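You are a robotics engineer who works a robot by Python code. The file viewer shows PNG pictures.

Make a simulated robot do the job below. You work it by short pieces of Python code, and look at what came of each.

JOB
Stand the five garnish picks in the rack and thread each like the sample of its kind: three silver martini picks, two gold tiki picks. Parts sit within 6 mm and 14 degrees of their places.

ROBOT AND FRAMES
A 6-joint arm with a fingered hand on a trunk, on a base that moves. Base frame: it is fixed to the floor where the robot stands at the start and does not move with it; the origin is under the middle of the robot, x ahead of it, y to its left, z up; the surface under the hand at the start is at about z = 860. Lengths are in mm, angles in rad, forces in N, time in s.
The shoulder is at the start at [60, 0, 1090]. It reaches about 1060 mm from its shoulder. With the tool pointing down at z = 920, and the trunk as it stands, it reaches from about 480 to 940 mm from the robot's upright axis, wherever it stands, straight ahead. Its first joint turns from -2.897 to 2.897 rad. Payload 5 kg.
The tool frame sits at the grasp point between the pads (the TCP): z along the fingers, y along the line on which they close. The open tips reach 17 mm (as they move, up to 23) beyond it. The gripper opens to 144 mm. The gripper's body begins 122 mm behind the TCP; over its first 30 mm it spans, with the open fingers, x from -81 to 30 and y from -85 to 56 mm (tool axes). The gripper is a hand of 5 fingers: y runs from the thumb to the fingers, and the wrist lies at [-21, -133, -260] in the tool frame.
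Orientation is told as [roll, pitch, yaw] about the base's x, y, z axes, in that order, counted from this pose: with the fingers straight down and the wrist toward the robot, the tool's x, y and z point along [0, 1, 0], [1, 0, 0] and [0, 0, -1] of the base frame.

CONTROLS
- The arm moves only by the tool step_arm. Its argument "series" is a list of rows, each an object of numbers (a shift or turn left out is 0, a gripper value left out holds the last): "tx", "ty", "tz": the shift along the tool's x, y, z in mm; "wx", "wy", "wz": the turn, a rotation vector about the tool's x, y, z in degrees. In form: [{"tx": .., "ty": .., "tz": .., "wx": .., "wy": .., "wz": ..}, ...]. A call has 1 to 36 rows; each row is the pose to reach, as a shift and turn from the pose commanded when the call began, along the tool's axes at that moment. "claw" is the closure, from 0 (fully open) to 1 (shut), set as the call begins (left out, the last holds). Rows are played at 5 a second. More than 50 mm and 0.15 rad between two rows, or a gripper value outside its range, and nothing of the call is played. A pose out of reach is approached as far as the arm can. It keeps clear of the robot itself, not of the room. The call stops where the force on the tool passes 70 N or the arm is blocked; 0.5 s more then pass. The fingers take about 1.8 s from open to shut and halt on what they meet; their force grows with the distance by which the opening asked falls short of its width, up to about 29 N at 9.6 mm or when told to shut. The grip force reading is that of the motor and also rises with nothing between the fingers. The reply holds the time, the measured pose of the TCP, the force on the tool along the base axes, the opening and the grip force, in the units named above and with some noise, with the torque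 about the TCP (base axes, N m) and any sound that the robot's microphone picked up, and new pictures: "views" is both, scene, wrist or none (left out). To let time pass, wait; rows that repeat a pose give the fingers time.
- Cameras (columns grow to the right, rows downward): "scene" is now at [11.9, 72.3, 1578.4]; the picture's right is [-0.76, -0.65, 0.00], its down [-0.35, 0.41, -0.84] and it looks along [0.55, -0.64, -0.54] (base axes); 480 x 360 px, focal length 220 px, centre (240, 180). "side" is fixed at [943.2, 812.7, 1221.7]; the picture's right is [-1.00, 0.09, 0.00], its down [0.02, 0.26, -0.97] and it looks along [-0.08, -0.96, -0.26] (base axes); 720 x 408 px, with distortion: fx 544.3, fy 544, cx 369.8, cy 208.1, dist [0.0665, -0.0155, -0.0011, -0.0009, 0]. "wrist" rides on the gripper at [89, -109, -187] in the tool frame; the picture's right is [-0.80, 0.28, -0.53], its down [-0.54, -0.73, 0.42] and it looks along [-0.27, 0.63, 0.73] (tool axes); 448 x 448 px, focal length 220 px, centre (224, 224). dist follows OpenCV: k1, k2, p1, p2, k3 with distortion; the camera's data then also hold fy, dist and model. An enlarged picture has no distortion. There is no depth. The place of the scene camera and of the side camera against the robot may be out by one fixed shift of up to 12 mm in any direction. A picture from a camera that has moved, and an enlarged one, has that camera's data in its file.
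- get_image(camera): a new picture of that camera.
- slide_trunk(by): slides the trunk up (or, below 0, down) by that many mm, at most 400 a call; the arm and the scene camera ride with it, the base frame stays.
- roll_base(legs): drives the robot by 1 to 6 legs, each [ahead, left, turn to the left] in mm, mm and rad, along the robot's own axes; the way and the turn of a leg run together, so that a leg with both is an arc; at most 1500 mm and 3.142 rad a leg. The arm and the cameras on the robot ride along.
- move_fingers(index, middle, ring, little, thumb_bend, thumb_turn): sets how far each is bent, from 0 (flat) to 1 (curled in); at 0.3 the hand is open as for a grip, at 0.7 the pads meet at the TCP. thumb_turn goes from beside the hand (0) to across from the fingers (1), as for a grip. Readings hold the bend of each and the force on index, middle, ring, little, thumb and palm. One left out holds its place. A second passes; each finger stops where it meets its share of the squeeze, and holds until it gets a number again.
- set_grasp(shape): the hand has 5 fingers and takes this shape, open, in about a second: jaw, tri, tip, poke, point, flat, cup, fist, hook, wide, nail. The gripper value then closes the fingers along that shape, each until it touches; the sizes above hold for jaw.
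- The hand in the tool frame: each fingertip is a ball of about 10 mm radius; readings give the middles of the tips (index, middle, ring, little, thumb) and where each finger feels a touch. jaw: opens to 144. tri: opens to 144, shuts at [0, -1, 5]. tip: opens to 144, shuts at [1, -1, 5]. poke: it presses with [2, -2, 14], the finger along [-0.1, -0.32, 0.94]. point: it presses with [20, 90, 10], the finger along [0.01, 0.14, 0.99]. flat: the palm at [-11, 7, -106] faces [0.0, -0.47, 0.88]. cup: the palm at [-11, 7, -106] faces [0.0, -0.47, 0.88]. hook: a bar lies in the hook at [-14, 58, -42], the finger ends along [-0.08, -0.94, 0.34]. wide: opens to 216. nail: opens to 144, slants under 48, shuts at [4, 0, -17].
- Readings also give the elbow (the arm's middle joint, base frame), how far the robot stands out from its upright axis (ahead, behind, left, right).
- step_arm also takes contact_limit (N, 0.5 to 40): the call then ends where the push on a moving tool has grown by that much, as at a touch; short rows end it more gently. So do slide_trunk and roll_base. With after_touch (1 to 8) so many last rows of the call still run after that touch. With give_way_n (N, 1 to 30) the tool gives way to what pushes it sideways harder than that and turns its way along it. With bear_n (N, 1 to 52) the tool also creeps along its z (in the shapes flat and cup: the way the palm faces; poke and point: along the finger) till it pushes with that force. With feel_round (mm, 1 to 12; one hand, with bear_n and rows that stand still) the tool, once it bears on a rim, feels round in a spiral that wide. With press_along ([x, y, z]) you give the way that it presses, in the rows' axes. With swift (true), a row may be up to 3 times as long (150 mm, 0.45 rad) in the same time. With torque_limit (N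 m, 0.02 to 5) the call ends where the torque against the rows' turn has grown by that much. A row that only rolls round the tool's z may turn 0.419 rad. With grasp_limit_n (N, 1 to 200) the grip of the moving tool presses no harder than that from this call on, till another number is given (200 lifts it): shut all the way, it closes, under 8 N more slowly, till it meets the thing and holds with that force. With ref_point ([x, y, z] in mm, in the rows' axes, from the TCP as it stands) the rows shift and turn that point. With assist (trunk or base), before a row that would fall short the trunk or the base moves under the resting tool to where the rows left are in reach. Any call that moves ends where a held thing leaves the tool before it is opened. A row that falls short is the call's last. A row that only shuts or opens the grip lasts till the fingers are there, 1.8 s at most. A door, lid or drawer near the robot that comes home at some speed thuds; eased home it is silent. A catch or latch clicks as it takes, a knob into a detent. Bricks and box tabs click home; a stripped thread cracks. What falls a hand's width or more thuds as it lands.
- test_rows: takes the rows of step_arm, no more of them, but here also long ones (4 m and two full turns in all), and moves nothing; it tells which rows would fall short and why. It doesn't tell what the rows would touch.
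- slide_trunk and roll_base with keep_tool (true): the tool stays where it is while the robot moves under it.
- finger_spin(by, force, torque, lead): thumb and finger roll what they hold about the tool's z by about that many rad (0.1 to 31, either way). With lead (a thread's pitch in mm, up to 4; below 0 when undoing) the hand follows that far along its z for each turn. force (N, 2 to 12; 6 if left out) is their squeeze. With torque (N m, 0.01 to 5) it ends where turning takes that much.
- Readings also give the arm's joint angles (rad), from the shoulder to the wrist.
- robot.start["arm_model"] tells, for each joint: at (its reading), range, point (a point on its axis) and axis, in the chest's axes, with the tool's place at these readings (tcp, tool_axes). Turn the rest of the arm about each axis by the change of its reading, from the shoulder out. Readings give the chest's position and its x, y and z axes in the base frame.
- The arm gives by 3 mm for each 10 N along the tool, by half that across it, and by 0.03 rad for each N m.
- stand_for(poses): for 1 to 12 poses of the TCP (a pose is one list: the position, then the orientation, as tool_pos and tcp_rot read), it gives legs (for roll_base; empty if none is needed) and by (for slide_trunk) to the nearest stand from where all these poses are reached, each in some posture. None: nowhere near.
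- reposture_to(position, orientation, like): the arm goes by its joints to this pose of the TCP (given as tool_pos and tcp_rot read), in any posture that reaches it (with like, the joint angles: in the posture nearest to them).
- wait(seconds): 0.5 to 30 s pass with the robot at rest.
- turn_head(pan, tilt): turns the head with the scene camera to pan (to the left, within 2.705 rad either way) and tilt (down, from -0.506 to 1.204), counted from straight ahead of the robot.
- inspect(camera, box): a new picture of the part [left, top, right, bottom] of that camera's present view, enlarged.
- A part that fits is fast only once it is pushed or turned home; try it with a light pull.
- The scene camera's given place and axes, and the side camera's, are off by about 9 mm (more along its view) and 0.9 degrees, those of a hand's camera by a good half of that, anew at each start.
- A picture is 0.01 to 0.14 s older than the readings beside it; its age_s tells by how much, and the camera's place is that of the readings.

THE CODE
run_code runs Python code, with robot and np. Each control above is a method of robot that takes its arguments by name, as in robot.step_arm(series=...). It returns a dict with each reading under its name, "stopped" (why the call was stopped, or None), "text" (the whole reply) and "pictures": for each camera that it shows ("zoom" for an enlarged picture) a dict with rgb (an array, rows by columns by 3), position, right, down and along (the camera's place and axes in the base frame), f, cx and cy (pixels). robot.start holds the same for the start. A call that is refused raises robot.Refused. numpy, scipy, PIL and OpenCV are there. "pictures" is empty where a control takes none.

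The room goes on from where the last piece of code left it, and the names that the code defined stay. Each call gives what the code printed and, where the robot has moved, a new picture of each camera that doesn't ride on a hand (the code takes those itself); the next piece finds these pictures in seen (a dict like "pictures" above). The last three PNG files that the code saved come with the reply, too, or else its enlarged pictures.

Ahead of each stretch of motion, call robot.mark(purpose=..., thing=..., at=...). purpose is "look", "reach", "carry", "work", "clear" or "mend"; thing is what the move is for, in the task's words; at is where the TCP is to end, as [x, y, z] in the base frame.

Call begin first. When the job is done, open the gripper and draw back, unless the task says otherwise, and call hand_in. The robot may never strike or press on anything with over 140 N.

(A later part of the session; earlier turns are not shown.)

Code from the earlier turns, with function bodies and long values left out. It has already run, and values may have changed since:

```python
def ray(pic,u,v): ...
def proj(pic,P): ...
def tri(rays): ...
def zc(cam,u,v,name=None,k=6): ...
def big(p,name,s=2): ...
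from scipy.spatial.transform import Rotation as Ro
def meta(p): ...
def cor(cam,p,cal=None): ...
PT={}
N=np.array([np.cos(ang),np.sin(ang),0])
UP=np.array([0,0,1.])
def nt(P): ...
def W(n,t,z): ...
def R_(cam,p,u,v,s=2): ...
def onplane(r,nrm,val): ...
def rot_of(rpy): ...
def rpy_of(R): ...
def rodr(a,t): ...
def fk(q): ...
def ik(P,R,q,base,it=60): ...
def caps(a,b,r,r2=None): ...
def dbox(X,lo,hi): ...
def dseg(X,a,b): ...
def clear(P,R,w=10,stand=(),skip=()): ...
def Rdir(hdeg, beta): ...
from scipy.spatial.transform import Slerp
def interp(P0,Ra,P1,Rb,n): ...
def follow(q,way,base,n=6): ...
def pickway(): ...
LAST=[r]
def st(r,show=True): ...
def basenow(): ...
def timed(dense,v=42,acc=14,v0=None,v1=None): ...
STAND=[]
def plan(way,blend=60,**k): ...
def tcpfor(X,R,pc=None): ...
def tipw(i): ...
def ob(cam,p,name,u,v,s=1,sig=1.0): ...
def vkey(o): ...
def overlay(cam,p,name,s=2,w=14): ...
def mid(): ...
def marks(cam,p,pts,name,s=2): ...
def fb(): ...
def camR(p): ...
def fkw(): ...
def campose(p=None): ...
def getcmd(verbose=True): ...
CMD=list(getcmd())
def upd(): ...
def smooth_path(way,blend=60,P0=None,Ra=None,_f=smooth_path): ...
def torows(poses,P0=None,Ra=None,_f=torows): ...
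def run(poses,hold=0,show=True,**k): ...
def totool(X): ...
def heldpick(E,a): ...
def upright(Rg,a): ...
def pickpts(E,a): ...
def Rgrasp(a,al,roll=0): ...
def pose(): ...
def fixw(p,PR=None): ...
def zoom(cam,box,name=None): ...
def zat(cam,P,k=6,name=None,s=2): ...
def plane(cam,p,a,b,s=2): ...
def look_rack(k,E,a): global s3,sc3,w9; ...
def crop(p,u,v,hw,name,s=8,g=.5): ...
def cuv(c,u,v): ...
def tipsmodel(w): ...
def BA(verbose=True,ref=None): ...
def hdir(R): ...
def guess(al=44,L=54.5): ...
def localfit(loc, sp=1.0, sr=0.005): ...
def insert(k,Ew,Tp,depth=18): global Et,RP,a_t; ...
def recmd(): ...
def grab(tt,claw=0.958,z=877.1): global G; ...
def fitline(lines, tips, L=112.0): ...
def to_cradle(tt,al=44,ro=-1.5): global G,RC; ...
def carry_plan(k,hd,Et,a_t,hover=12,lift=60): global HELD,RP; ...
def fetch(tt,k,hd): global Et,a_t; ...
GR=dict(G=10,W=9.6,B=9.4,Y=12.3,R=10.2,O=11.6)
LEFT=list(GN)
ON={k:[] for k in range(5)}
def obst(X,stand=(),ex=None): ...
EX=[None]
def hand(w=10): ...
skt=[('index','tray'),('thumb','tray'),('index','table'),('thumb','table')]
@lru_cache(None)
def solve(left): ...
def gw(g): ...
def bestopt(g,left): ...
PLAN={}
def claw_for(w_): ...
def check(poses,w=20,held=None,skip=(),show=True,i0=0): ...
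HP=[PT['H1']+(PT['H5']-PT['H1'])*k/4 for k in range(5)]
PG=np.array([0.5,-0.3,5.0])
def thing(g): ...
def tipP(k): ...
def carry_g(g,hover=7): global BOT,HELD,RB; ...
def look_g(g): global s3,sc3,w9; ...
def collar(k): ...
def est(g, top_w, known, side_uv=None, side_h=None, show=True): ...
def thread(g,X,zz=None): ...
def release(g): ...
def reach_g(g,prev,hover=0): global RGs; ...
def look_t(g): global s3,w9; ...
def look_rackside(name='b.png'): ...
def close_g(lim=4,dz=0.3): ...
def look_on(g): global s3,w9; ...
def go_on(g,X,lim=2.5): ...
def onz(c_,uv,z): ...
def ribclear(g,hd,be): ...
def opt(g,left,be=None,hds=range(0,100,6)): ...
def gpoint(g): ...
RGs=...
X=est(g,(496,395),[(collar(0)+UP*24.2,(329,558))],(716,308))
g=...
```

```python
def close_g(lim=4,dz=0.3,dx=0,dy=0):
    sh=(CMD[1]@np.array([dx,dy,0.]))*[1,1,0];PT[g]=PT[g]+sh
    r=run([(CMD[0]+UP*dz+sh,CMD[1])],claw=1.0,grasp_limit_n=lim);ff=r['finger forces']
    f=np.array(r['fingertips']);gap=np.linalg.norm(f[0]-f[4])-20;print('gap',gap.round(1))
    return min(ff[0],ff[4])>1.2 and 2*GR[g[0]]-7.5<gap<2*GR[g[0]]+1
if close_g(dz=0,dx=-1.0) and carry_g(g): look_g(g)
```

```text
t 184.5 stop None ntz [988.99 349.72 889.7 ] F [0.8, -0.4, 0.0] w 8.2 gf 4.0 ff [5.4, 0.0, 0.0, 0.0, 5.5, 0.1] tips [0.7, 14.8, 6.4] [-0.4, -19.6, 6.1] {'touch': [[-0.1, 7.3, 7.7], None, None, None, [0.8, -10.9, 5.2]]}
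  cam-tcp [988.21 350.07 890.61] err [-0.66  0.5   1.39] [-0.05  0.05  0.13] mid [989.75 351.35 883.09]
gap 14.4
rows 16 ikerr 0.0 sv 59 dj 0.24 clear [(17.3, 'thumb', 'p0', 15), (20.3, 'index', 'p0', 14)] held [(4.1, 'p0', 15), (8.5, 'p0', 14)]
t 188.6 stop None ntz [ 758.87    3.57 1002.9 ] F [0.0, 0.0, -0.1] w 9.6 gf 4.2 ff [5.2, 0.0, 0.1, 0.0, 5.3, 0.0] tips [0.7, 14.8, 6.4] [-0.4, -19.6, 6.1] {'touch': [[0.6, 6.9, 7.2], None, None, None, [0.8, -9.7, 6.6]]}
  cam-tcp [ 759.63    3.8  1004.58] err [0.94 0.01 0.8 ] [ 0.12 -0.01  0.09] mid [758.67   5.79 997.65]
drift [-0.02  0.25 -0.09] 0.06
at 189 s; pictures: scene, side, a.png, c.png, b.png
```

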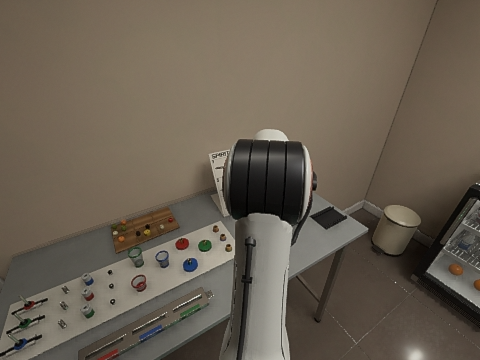

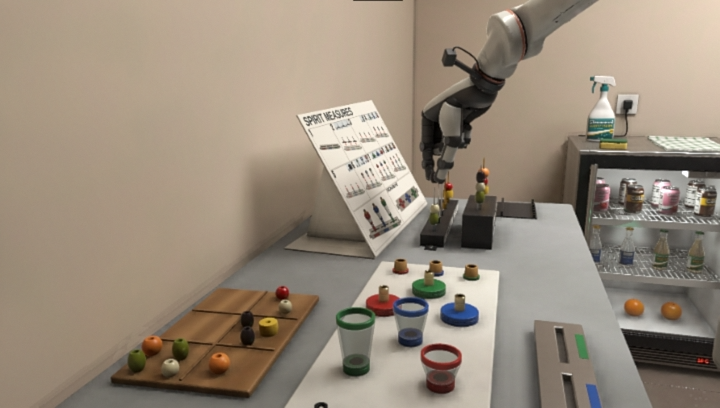

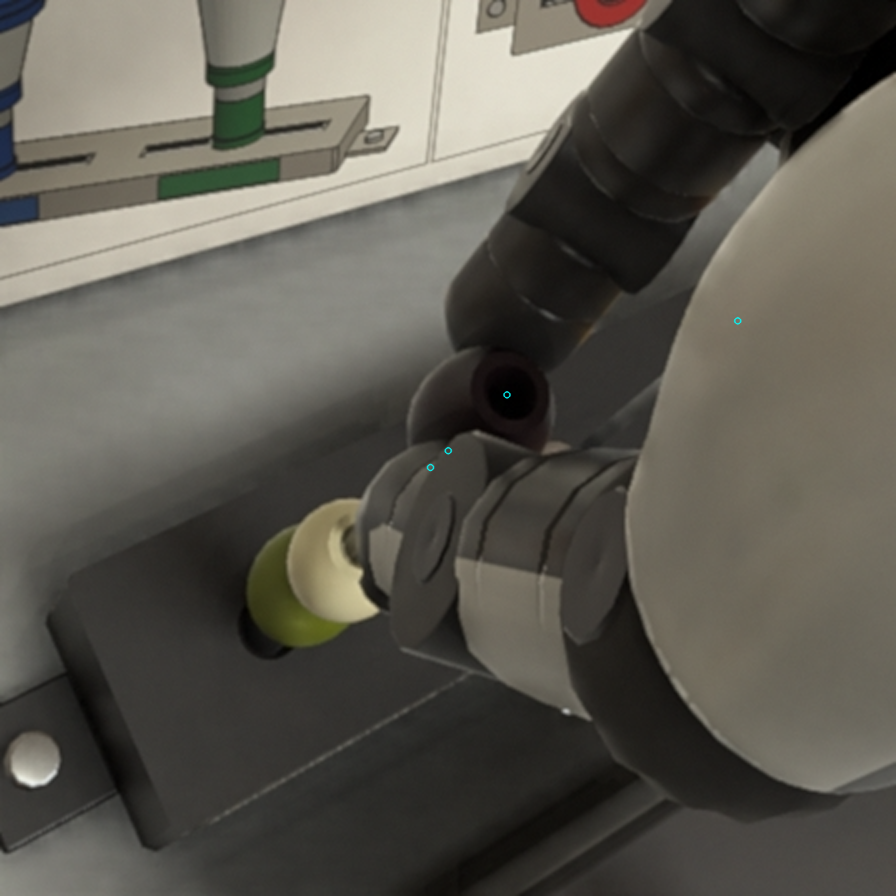

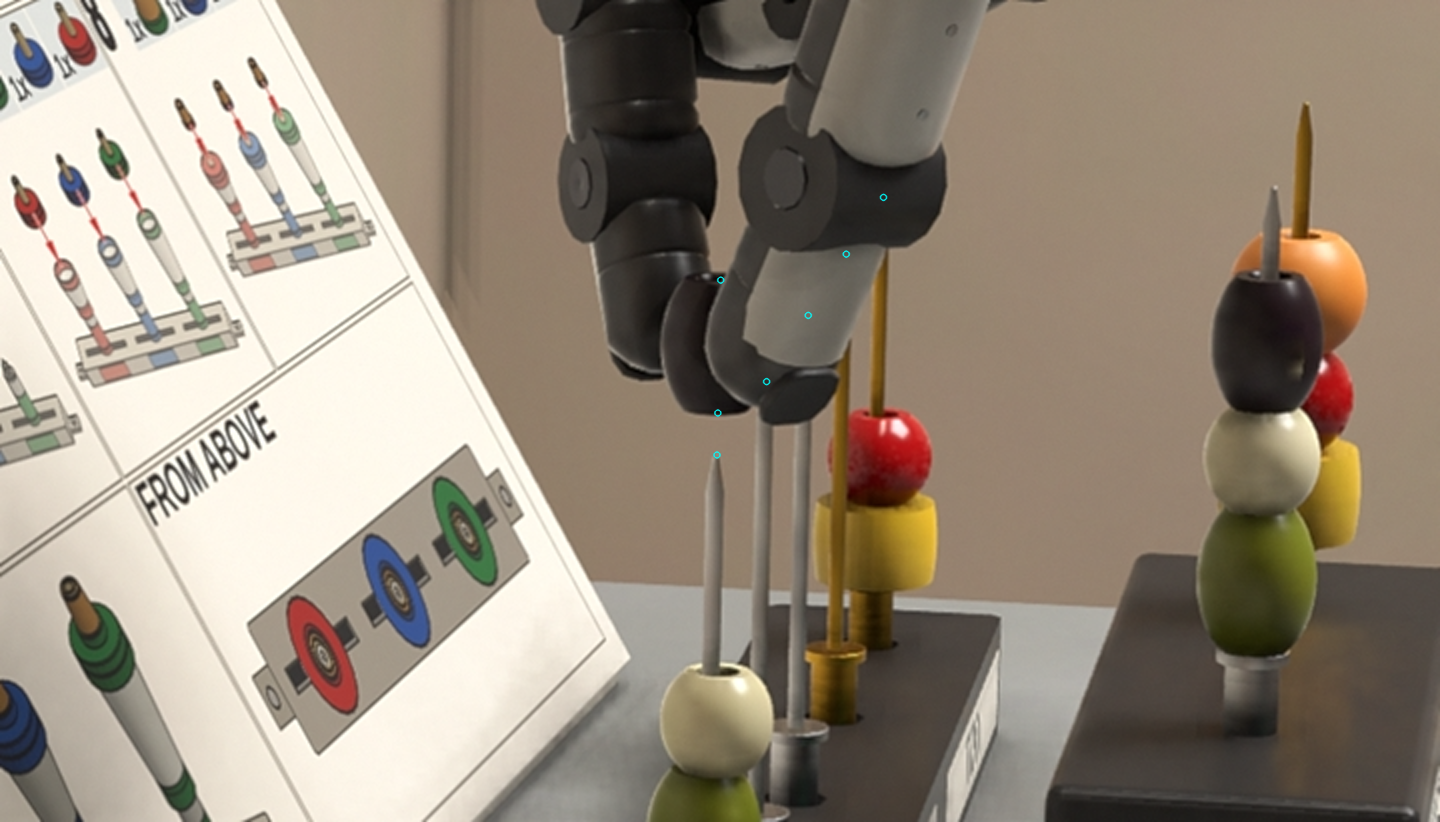

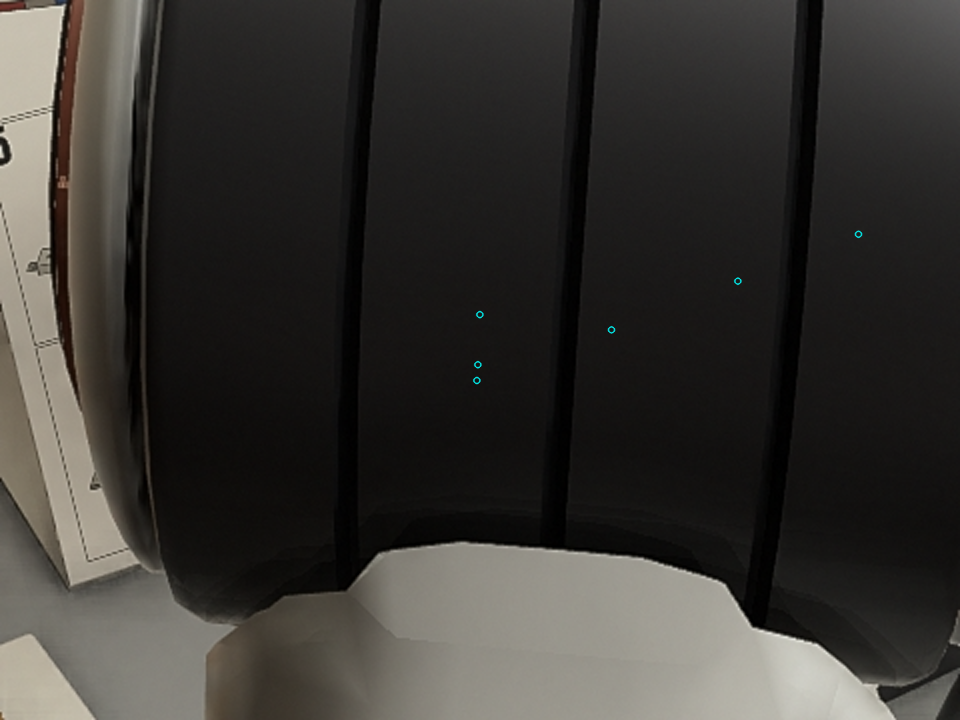

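```python
X=est(g,(510,393),[(collar(0),(287,607))],(721,278))
r=go_on(g,X)
```

```text
hand [0.05 0.4  0.06] seat [-0.31  0.27 -0.23] bottom-tip [-0.01 -0.22  7.3 ] res [-0.   0.1 -0.2 -0.1 -0.2  0.1]
t 191.3 stop None ntz [758.26   4.1  959.9 ] F [0.1, -1.1, -0.4] w 9.6 gf 3.7 ff [5.3, 0.1, 0.0, 0.0, 5.3, 0.1] tips [0.7, 14.8, 6.4] [-0.4, -19.6, 6.1] {'touch': [[0.5, 7.2, 7.1], None, None, None, [0.3, -10.5, 6.0]]}
  cam-tcp [758.55   4.06 960.43] err [-0.11  0.29 -0.67] [0.16 0.04 0.07] mid [758.64   5.77 954.96]
at 191 s; pictures: scene, side, c.png, a.png
```

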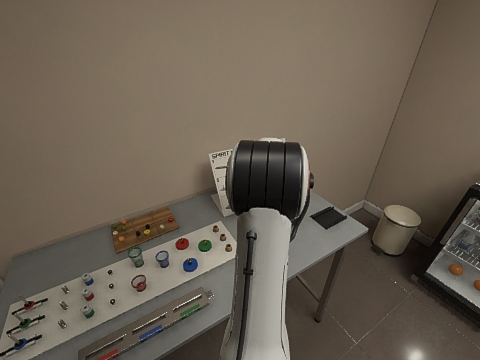

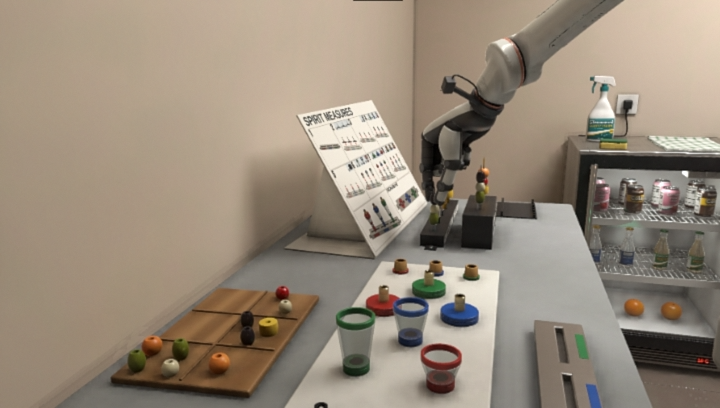

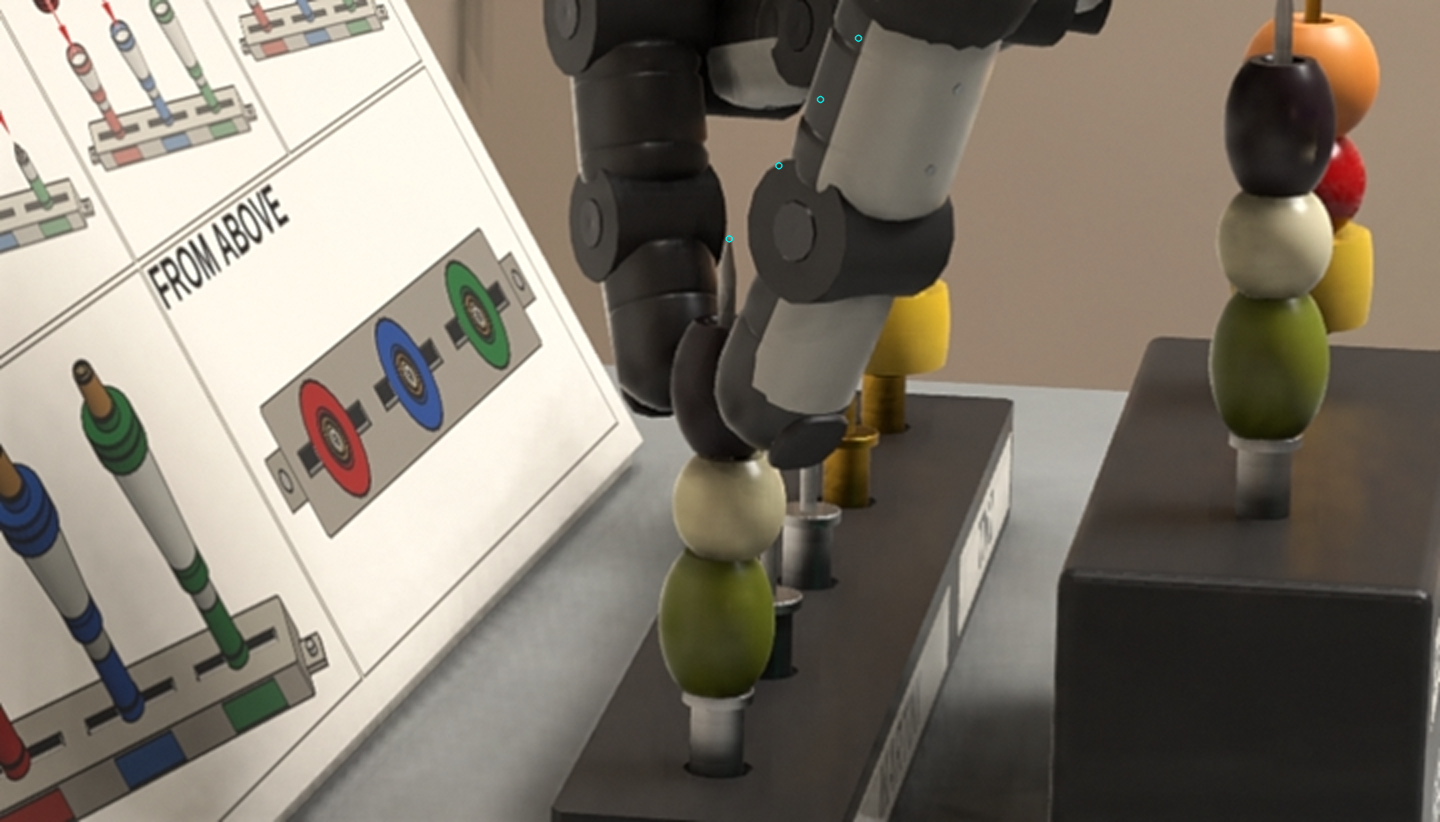

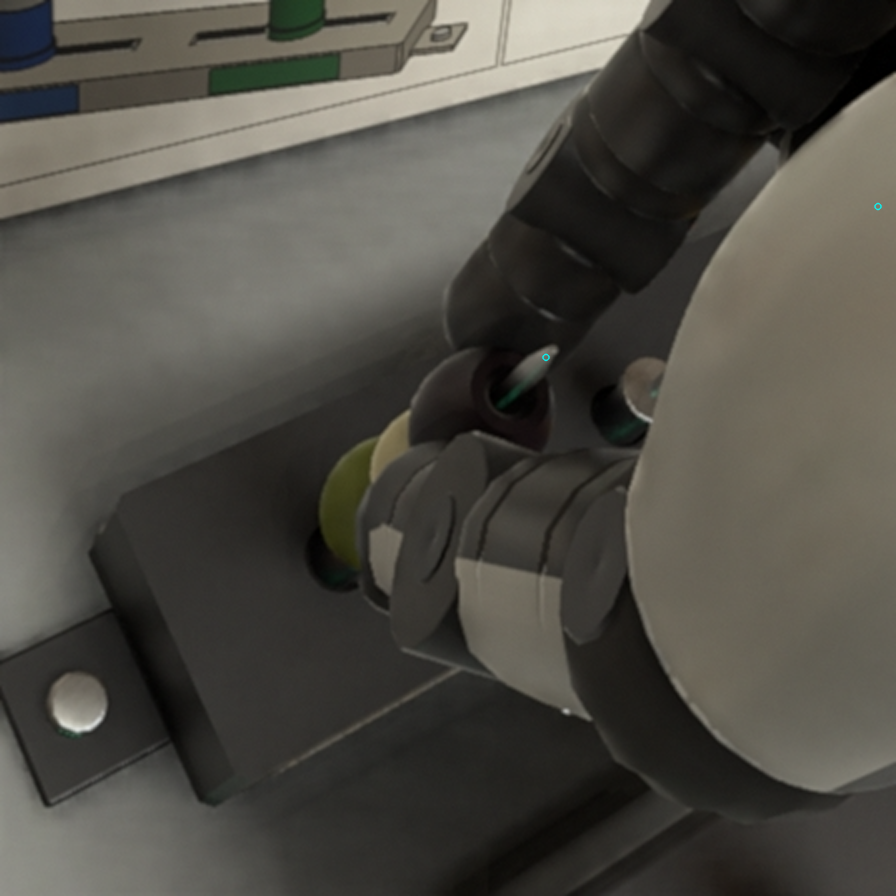

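```python
L0=LEFT[:];print(L0)
for g_ in ('G1','G2','O1'):
    EX[0]=g_;res_=[]
    for be in (8,10,14,18,22,26):
        for hd in range(0,140,3):
            R=Rdir(hd,be);P=gpoint(g_)-R@PG
            c=sorted(sum([clear(P+UP*z,R,gw(g_)-1,(),skt)[:3] for z in (0,8,16)],[]))
            if c[0][0]>1:
                q,e,sv,_=ik(P,R,np.array(LAST[0]['joint angles']),basenow())
                if e<1: res_.append((c[0][0],be,hd,int(sv),c[0][1:],next((x for x in c if x[2]!=c[0][2]),None)))
    print(g_);[print('  ',x) for x in sorted(res_,key=lambda x:-x[0])[:7]]
EX[0]=g
```

```text
['G1', 'G2', 'W1', 'W3', 'B2', 'B3', 'Y2', 'R2', 'O1', 'O2']
G1
   (6.0, 26, 54, 42, ('index', 'O1'), (6.6, 'index', 'wall'))
   (5.1, 22, 51, 57, ('index', 'O1'), (6.4, 'index', 'wall'))
   (4.7, 26, 51, 46, ('index', 'O1'), (7.8, 'thumb', 'W1'))
   (4.5, 26, 57, 39, ('index', 'wall'), (5.8, 'thumb', 'W1'))
   (4.4, 22, 54, 53, ('index', 'wall'), (6.4, 'index', 'O1'))
   (4.1, 18, 51, 65, ('index', 'wall'), (5.2, 'index', 'O1'))
   (4.0, 18, 48, 67, ('index', 'O1'), (6.0, 'index', 'wall'))
G2
   (3.7, 14, 51, 68, ('thumb', 'W1'), (4.6, 'index', 'O1'))
   (3.7, 18, 51, 59, ('thumb', 'W1'), (4.2, 'index', 'O1'))
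   (3.7, 22, 51, 48, ('thumb', 'W1'), (3.9, 'index', 'O1'))
   (3.6, 8, 51, 75, ('thumb', 'W1'), (4.6, 'index', 'O1'))
   (3.6, 10, 51, 74, ('thumb', 'W1'), (4.6, 'index', 'O1'))
   (3.5, 8, 54, 74, ('index', 'O1'), (4.7, 'thumb', 'W1'))
   (3.5, 10, 54, 72, ('index', 'O1'), (4.8, 'thumb', 'W1'))
O1
   (2.6, 22, 45, 60, ('thumb', 'G1'), (2.9, 'index', 'wall'))
   (2.6, 26, 45, 51, ('thumb', 'G1'), (2.6, 'thumb', 'G2'))
   (1.4, 26, 42, 55, ('thumb', 'G1'), (4.0, 'thumb', 'G2'))
   (1.3, 18, 42, 70, ('thumb', 'G1'), (2.4, 'index', 'wall'))
   (1.3, 22, 42, 64, ('thumb', 'G1'), (5.1, 'thumb', 'G2'))
   (1.3, 26, 48, 46, ('thumb', 'G2'), (3.2, 'index', 'wall'))
at 191 s; pictures: none, as the robot has not moved
```

```python
def rackopt(g_,k,be,zp,need=7,h2s=range(20,75,5)):
    out=[]
    for h2 in h2s:
        R=Rdir(h2,be);own=[(a_,'p%d'%k) for a_ in('index','thumb')];best_=None
        for z in np.arange(1000,910,-2.):
            P=HP[k]*[1,1,0]+UP*z-R@PG
            c=clear(P,R,2*GR[g_[0]]+9,STAND,skt+own)[0]
            if c[0]<need: break
            best_=z
        out.append((h2,best_,c[1:]))
    print(be,out)
ON[0].append('B1')
for be in (18,20,22): rackopt('G1',1,be,16)
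ON[0].pop()
EX[0]='G1'
for be,hd in [(18,50),(18,51),(20,51),(20,52),(22,52)]:
    R=Rdir(hd,be);P=gpoint('G1')-R@PG;print(be,hd,clear(P,R,gw('G1')-1,(),skt)[:4])
EX[0]=g
```

```text
18 [(20, np.float64(964.0), ('curl', 'st')), (25, np.float64(960.0), ('curl', 'st')), (30, np.float64(964.0), ('curl', 'st')), (35, np.float64(962.0), ('curl', 'st')), (40, np.float64(948.0), ('curl', 'p2')), (45, np.float64(946.0), ('curl', 'p2')), (50, np.float64(948.0), ('curl', 'p2')), (55, np.float64(952.0), ('curl', 'p2')), (60, np.float64(952.0), ('curl', 'p2')), (65, np.float64(952.0), ('curl', 'p2')), (70, np.float64(952.0), ('curl', 'p2'))]
20 [(20, np.float64(968.0), ('curl', 'st')), (25, np.float64(970.0), ('curl', 'st')), (30, np.float64(970.0), ('curl', 'st')), (35, np.float64(970.0), ('curl', 'st')), (40, np.float64(950.0), ('curl', 'st')), (45, np.float64(948.0), ('curl', 'p2')), (50, np.float64(950.0), ('curl', 'p2')), (55, np.float64(952.0), ('curl', 'p2')), (60, np.float64(954.0), ('curl', 'p2')), (65, np.float64(954.0), ('curl', 'p2')), (70, np.float64(954.0), ('curl', 'p2'))]
22 [(20, np.float64(982.0), ('curl', 'st')), (25, np.float64(978.0), ('curl', 'st')), (30, np.float64(978.0), ('curl', 'st')), (35, np.float64(976.0), ('curl', 'st')), (40, np.float64(966.0), ('curl', 'st')), (45, np.float64(950.0), ('curl', 'p2')), (50, np.float64(950.0), ('curl', 'p2')), (55, np.float64(954.0), ('curl', 'p2')), (60, np.float64(956.0), ('curl', 'p2')), (65, np.float64(956.0), ('curl', 'p2')), (70, np.float64(956.0), ('curl', 'p2'))]
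18 50 [(4.7, 'index', 'wall'), (4.8, 'index', 'O1'), (9.3, 'thumb', 'W1'), (22.1, 'curl', 'wall')]
18 51 [(4.1, 'index', 'wall'), (5.2, 'index', 'O1'), (8.9, 'thumb', 'W1'), (21.3, 'curl', 'wall')]
20 51 [(5.2, 'index', 'O1'), (5.3, 'index', 'wall'), (8.6, 'thumb', 'W1'), (22.3, 'curl', 'wall')]
20 52 [(4.6, 'index', 'wall'), (5.6, 'index', 'O1'), (8.3, 'thumb', 'W1'), (21.5, 'curl', 'wall')]
22 52 [(5.5, 'index', 'O1'), (5.8, 'index', 'wall'), (8.0, 'thumb', 'W1'), (22.5, 'curl', 'wall')]
at 191 s; pictures: none, as the robot has not moved
```

```python
PLAN['G1'].update(be=20,hd=51,h2=48,zz=948.5)
def reach_g(g,prev,hover=0,back=0,w_=None):
    global RGs
    p=PLAN[g];RGs=Rdir(p['hd'],p['be']);EX[0]=g;k=PLAN[prev]['k'];Rm=Slerp([0,1],Ro.from_matrix([CMD[1],RGs]))
    Gp=gpoint(g)-RGs@PG;up=CMD[0]*[1,1,0]+UP*1030
    way=[(up,CMD[1],28),(W(800,150,1025),Rm(.2).as_matrix(),120),(Gp+UP*85-N*(max(0,nt(Gp)[0]-990)*.2+2*back),RGs,48),(Gp+UP*hover-N*back,RGs)]
    w_=w_ or max(gw(g),2*GR[prev[0]]+4)
    pp=plan(way,v=48,acc=12,v0=11,v1=6)
    own=[(a_,'p%d'%k) for a_ in('index','thumb','curl')]
    cl,e=check(pp,w=w_,skip=skt+own)
    i0=next(i for i,(P,R) in enumerate(pp) if np.linalg.norm((P-CMD[0])[:2])>2.5);print('leaves at z',pp[i0][0][2].round(),pp[i0+1][0][2].round(),np.linalg.norm((pp[i0][0]-CMD[0])[:2]).round(1))
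    if cl<2 or e>1: print('NOT RUN');return False
    robot.mark(purpose='reach',thing=thing(g),at=Gp.tolist())
    r=run(pp,claw=claw_for(w_));recmd();return not r['stopped']
if release(g):
    prev,g=g,'G1'
    if reach_g(g,prev,hover=36,back=6,w_=27):
        look_t(g);p=zat('side',W(1050,560,950),k=2.6);big(p,'b.png',1.6)
```

```text
t 193.2 stop None ntz [758.36   4.13 960.1 ] F [-0.1, -0.3, 1.5] w 22.3 gf 0.0 ff [0.0, 0.0, 0.0, 0.1, 0.0, 0.1] tips [-0.1, 23.1, 6.2] [0.4, -25.4, 4.9] {}
  cam-tcp [758.55   4.06 960.53] err [-0.11  0.29 -0.57] [0.16 0.03 0.06] mid [759.55   4.44 955.62]
rows 22 ikerr 0.0 sv 49 dj 0.14 clear [(11.1, 'index', 'wall', 21), (12.1, 'index', 'wall', 20)] held [(99,)]
leaves at z 1029.0 1028.0 26.6
t 198.7 stop None ntz [1017.93  573.71  925.9 ] F [0.8, 0.2, -0.6] w 24.6 gf 0.0 ff [0.0, 0.0, 0.0, 0.1, 0.0, 0.0] tips [-0.1, 23.1, 6.2] [-0.2, -23.9, 3.4] {}
  cam-tcp [1017.71  575.02  926.98] err [-0.17  0.44  1.16] [-0.02  0.17 -0.26] mid [1019.44  575.29  921.2 ]
drift [ 0.78 -0.19 -0.14] 0.03
at 199 s; pictures: scene, side, a.png, c.png, b.png
```

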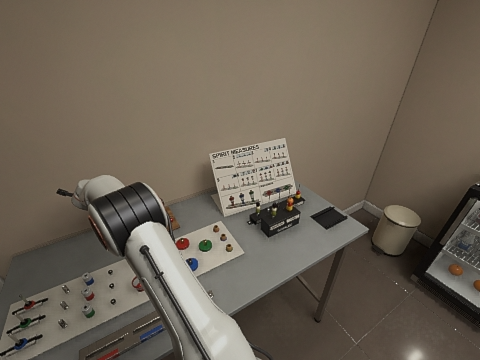

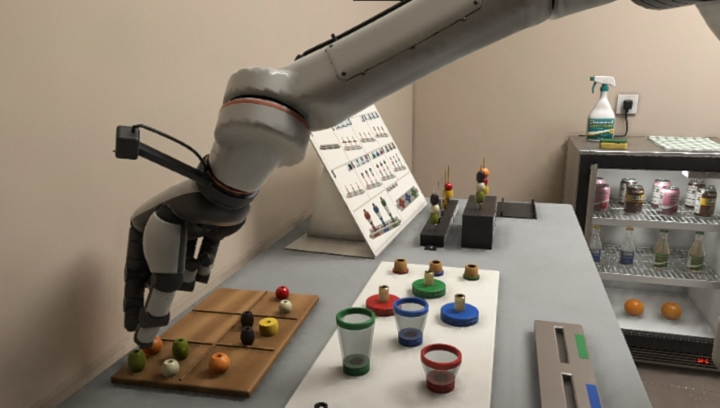

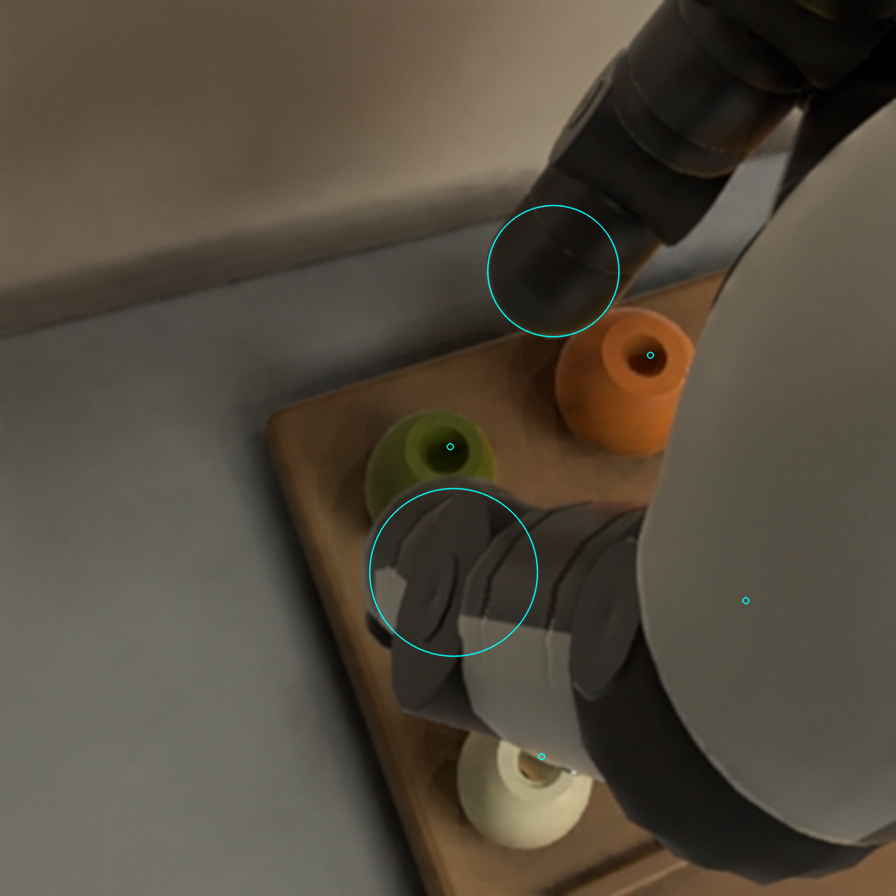

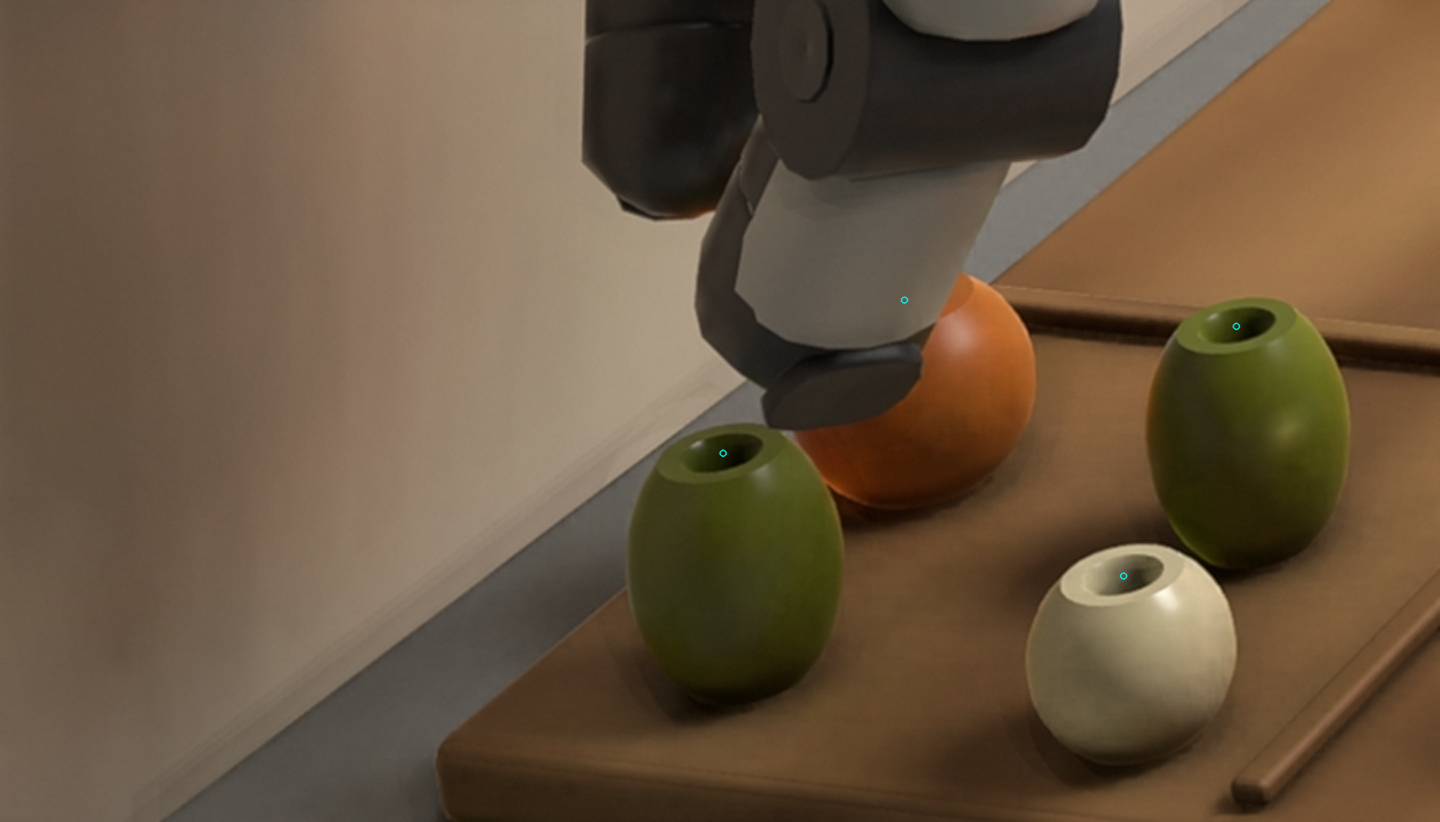

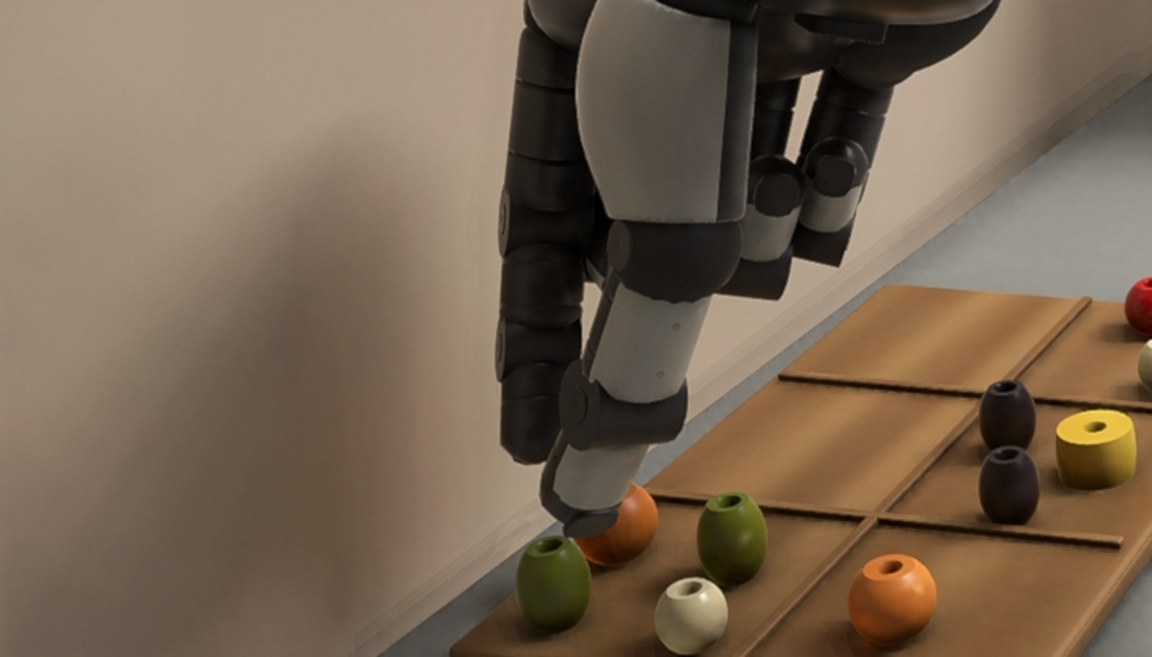

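```python
Gp=gpoint(g)-RGs@PG+(RGs@np.array([.6,0,0]))*[1,1,0]*0
pp=plan([(Gp+UP*24,RGs,4),(Gp,RGs)],v=5,acc=3,v0=3,v1=3)
cl,e=check(pp,w=27,skip=skt)
if cl>2:
    r=run(pp,contact_limit=2);recmd();look_t(g)
```

```text
rows 9 ikerr 0.0 sv 61 dj 0.01 clear [(5.1, 'index', 'O1', 8), (5.1, 'index', 'wall', 4)] held [(99,)]
t 201.0 stop None ntz [1023.02  575.52  888.6 ] F [0.5, 0.1, 0.1] w 24.6 gf 0.0 ff [0.0, 0.1, 0.0, 0.0, 0.1, 0.0] tips [-0.1, 23.1, 6.2] [-0.2, -23.9, 3.4] {}
  cam-tcp [1024.76  574.48  890.57] err [ 0.88 -0.11  0.74] [-0.06  0.14 -0.33] mid [1025.44  575.29  885.2 ]
drift [ 0.24  0.03 -0.02] 0.04
at 201 s; pictures: scene, side, a.png, c.png
```

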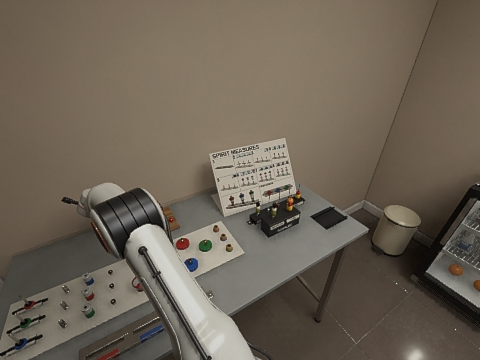

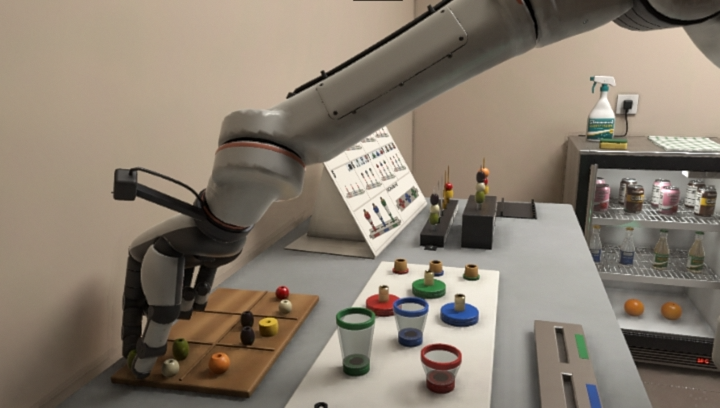

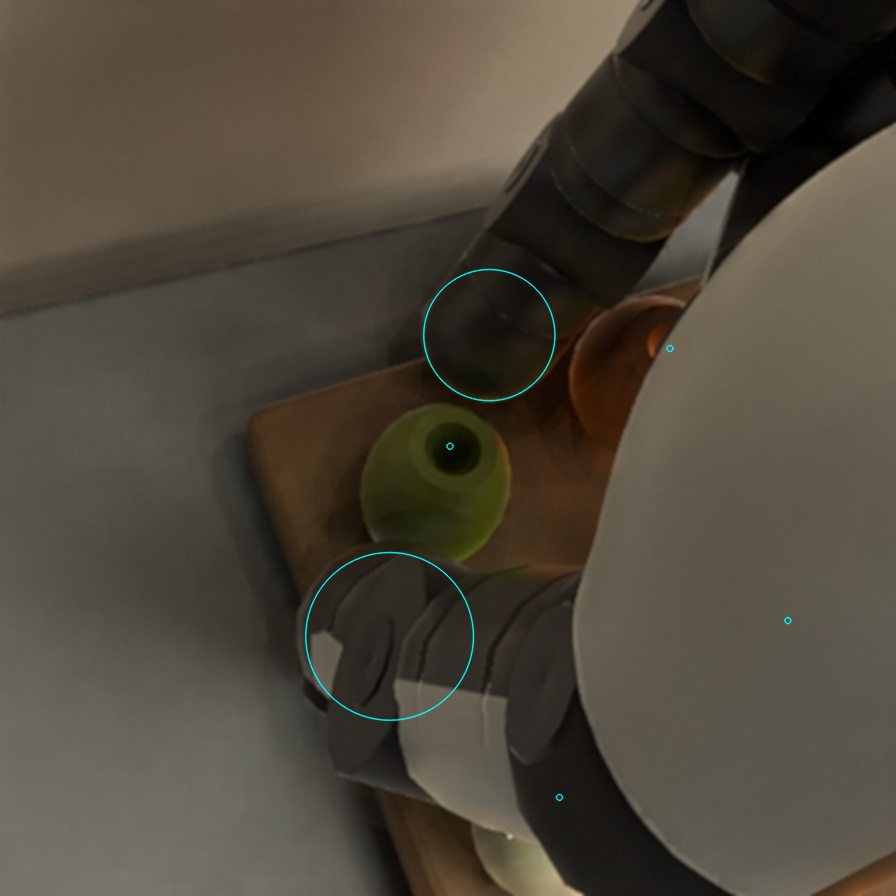

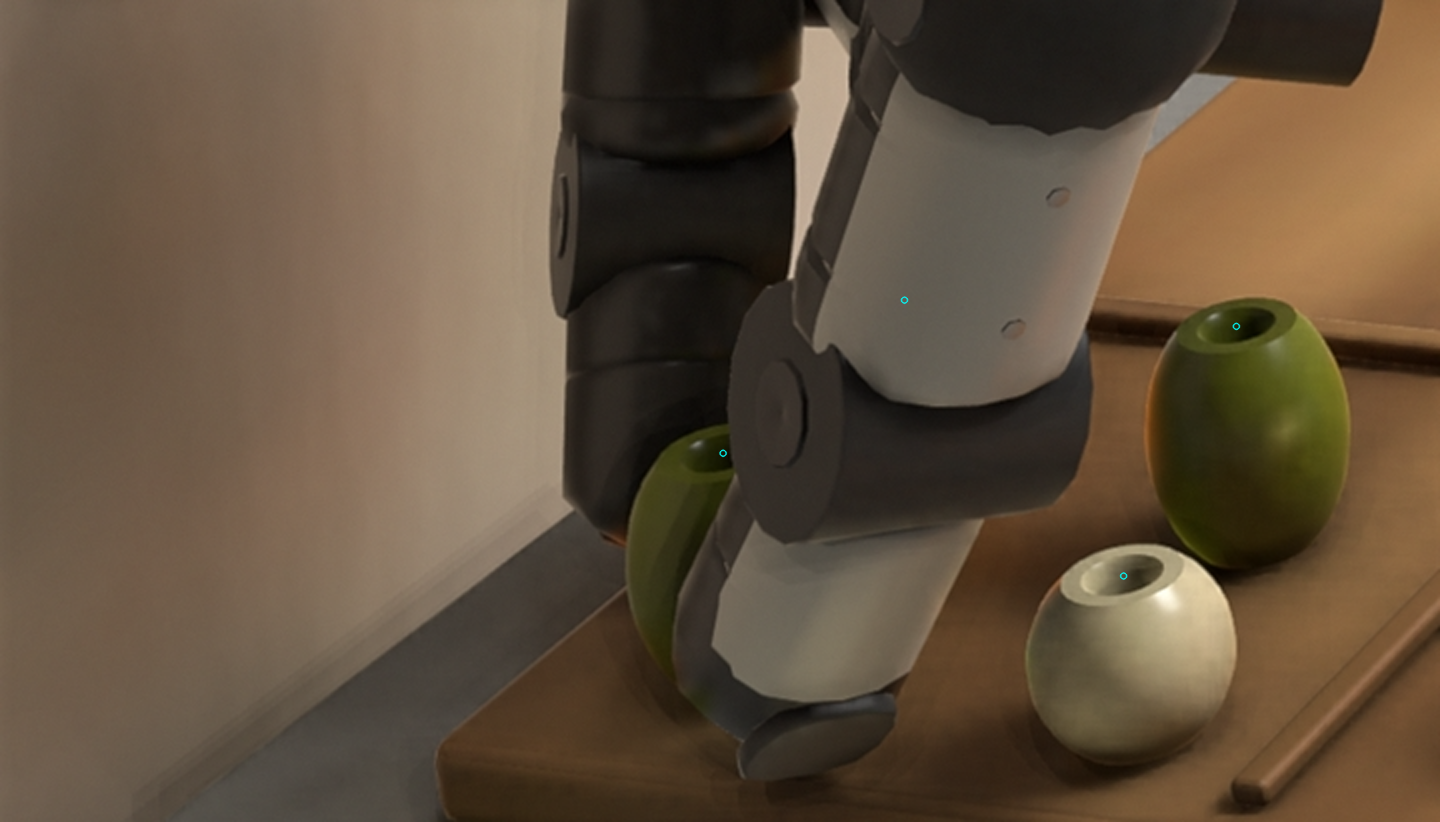

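```python
if close_g(dz=-0.5) and carry_g(g): look_g(g)
```

```text
t 201.9 stop None ntz [1023.49  575.69  889.2 ] F [-0.5, 0.0, 0.7] w 18.9 gf 3.6 ff [2.2, 0.0, 0.0, 0.0, 2.5, 0.0] tips [1.0, 15.7, 4.8] [0.5, -20.3, 3.9] {'touch': [[2.4, 7.9, 7.6], None, None, None, [-1.1, -11.2, 5.6]]}
  cam-tcp [1023.34  574.52  888.39] err [-0.36 -0.04 -0.95] [-0.    0.11 -0.26] mid [1024.    577.16  885.49]
gap 16.0
rows 22 ikerr 0.0 sv 42 dj 0.25 clear [(12.8, 'index', 'wall', 2), (18.1, 'thumb', 'p1', 21)] held [(4.0, 'p1', 21), (8.2, 'p1', 20)]
t 207.3 stop None ntz [ 758.52  -58.33 1004.7 ] F [-0.3, -0.9, 1.0] w 15.4 gf 3.6 ff [2.8, 0.0, 0.0, 0.0, 3.0, 0.1] tips [0.2, 15.3, 5.3] [0.9, -20.1, 4.3] {'touch': [[3.0, 7.9, 7.0], None, None, None, [0.4, -9.8, 5.5]]}
  cam-tcp [ 759.51  -57.36 1006.02] err [ 1.84 -0.29  2.16] [-0.12  0.1   0.05] mid [757.99 -54.45 999.51]
drift [-0.8   0.37  0.14] 0.07
at 207 s; pictures: scene, side, a.png, c.png, b.png
```

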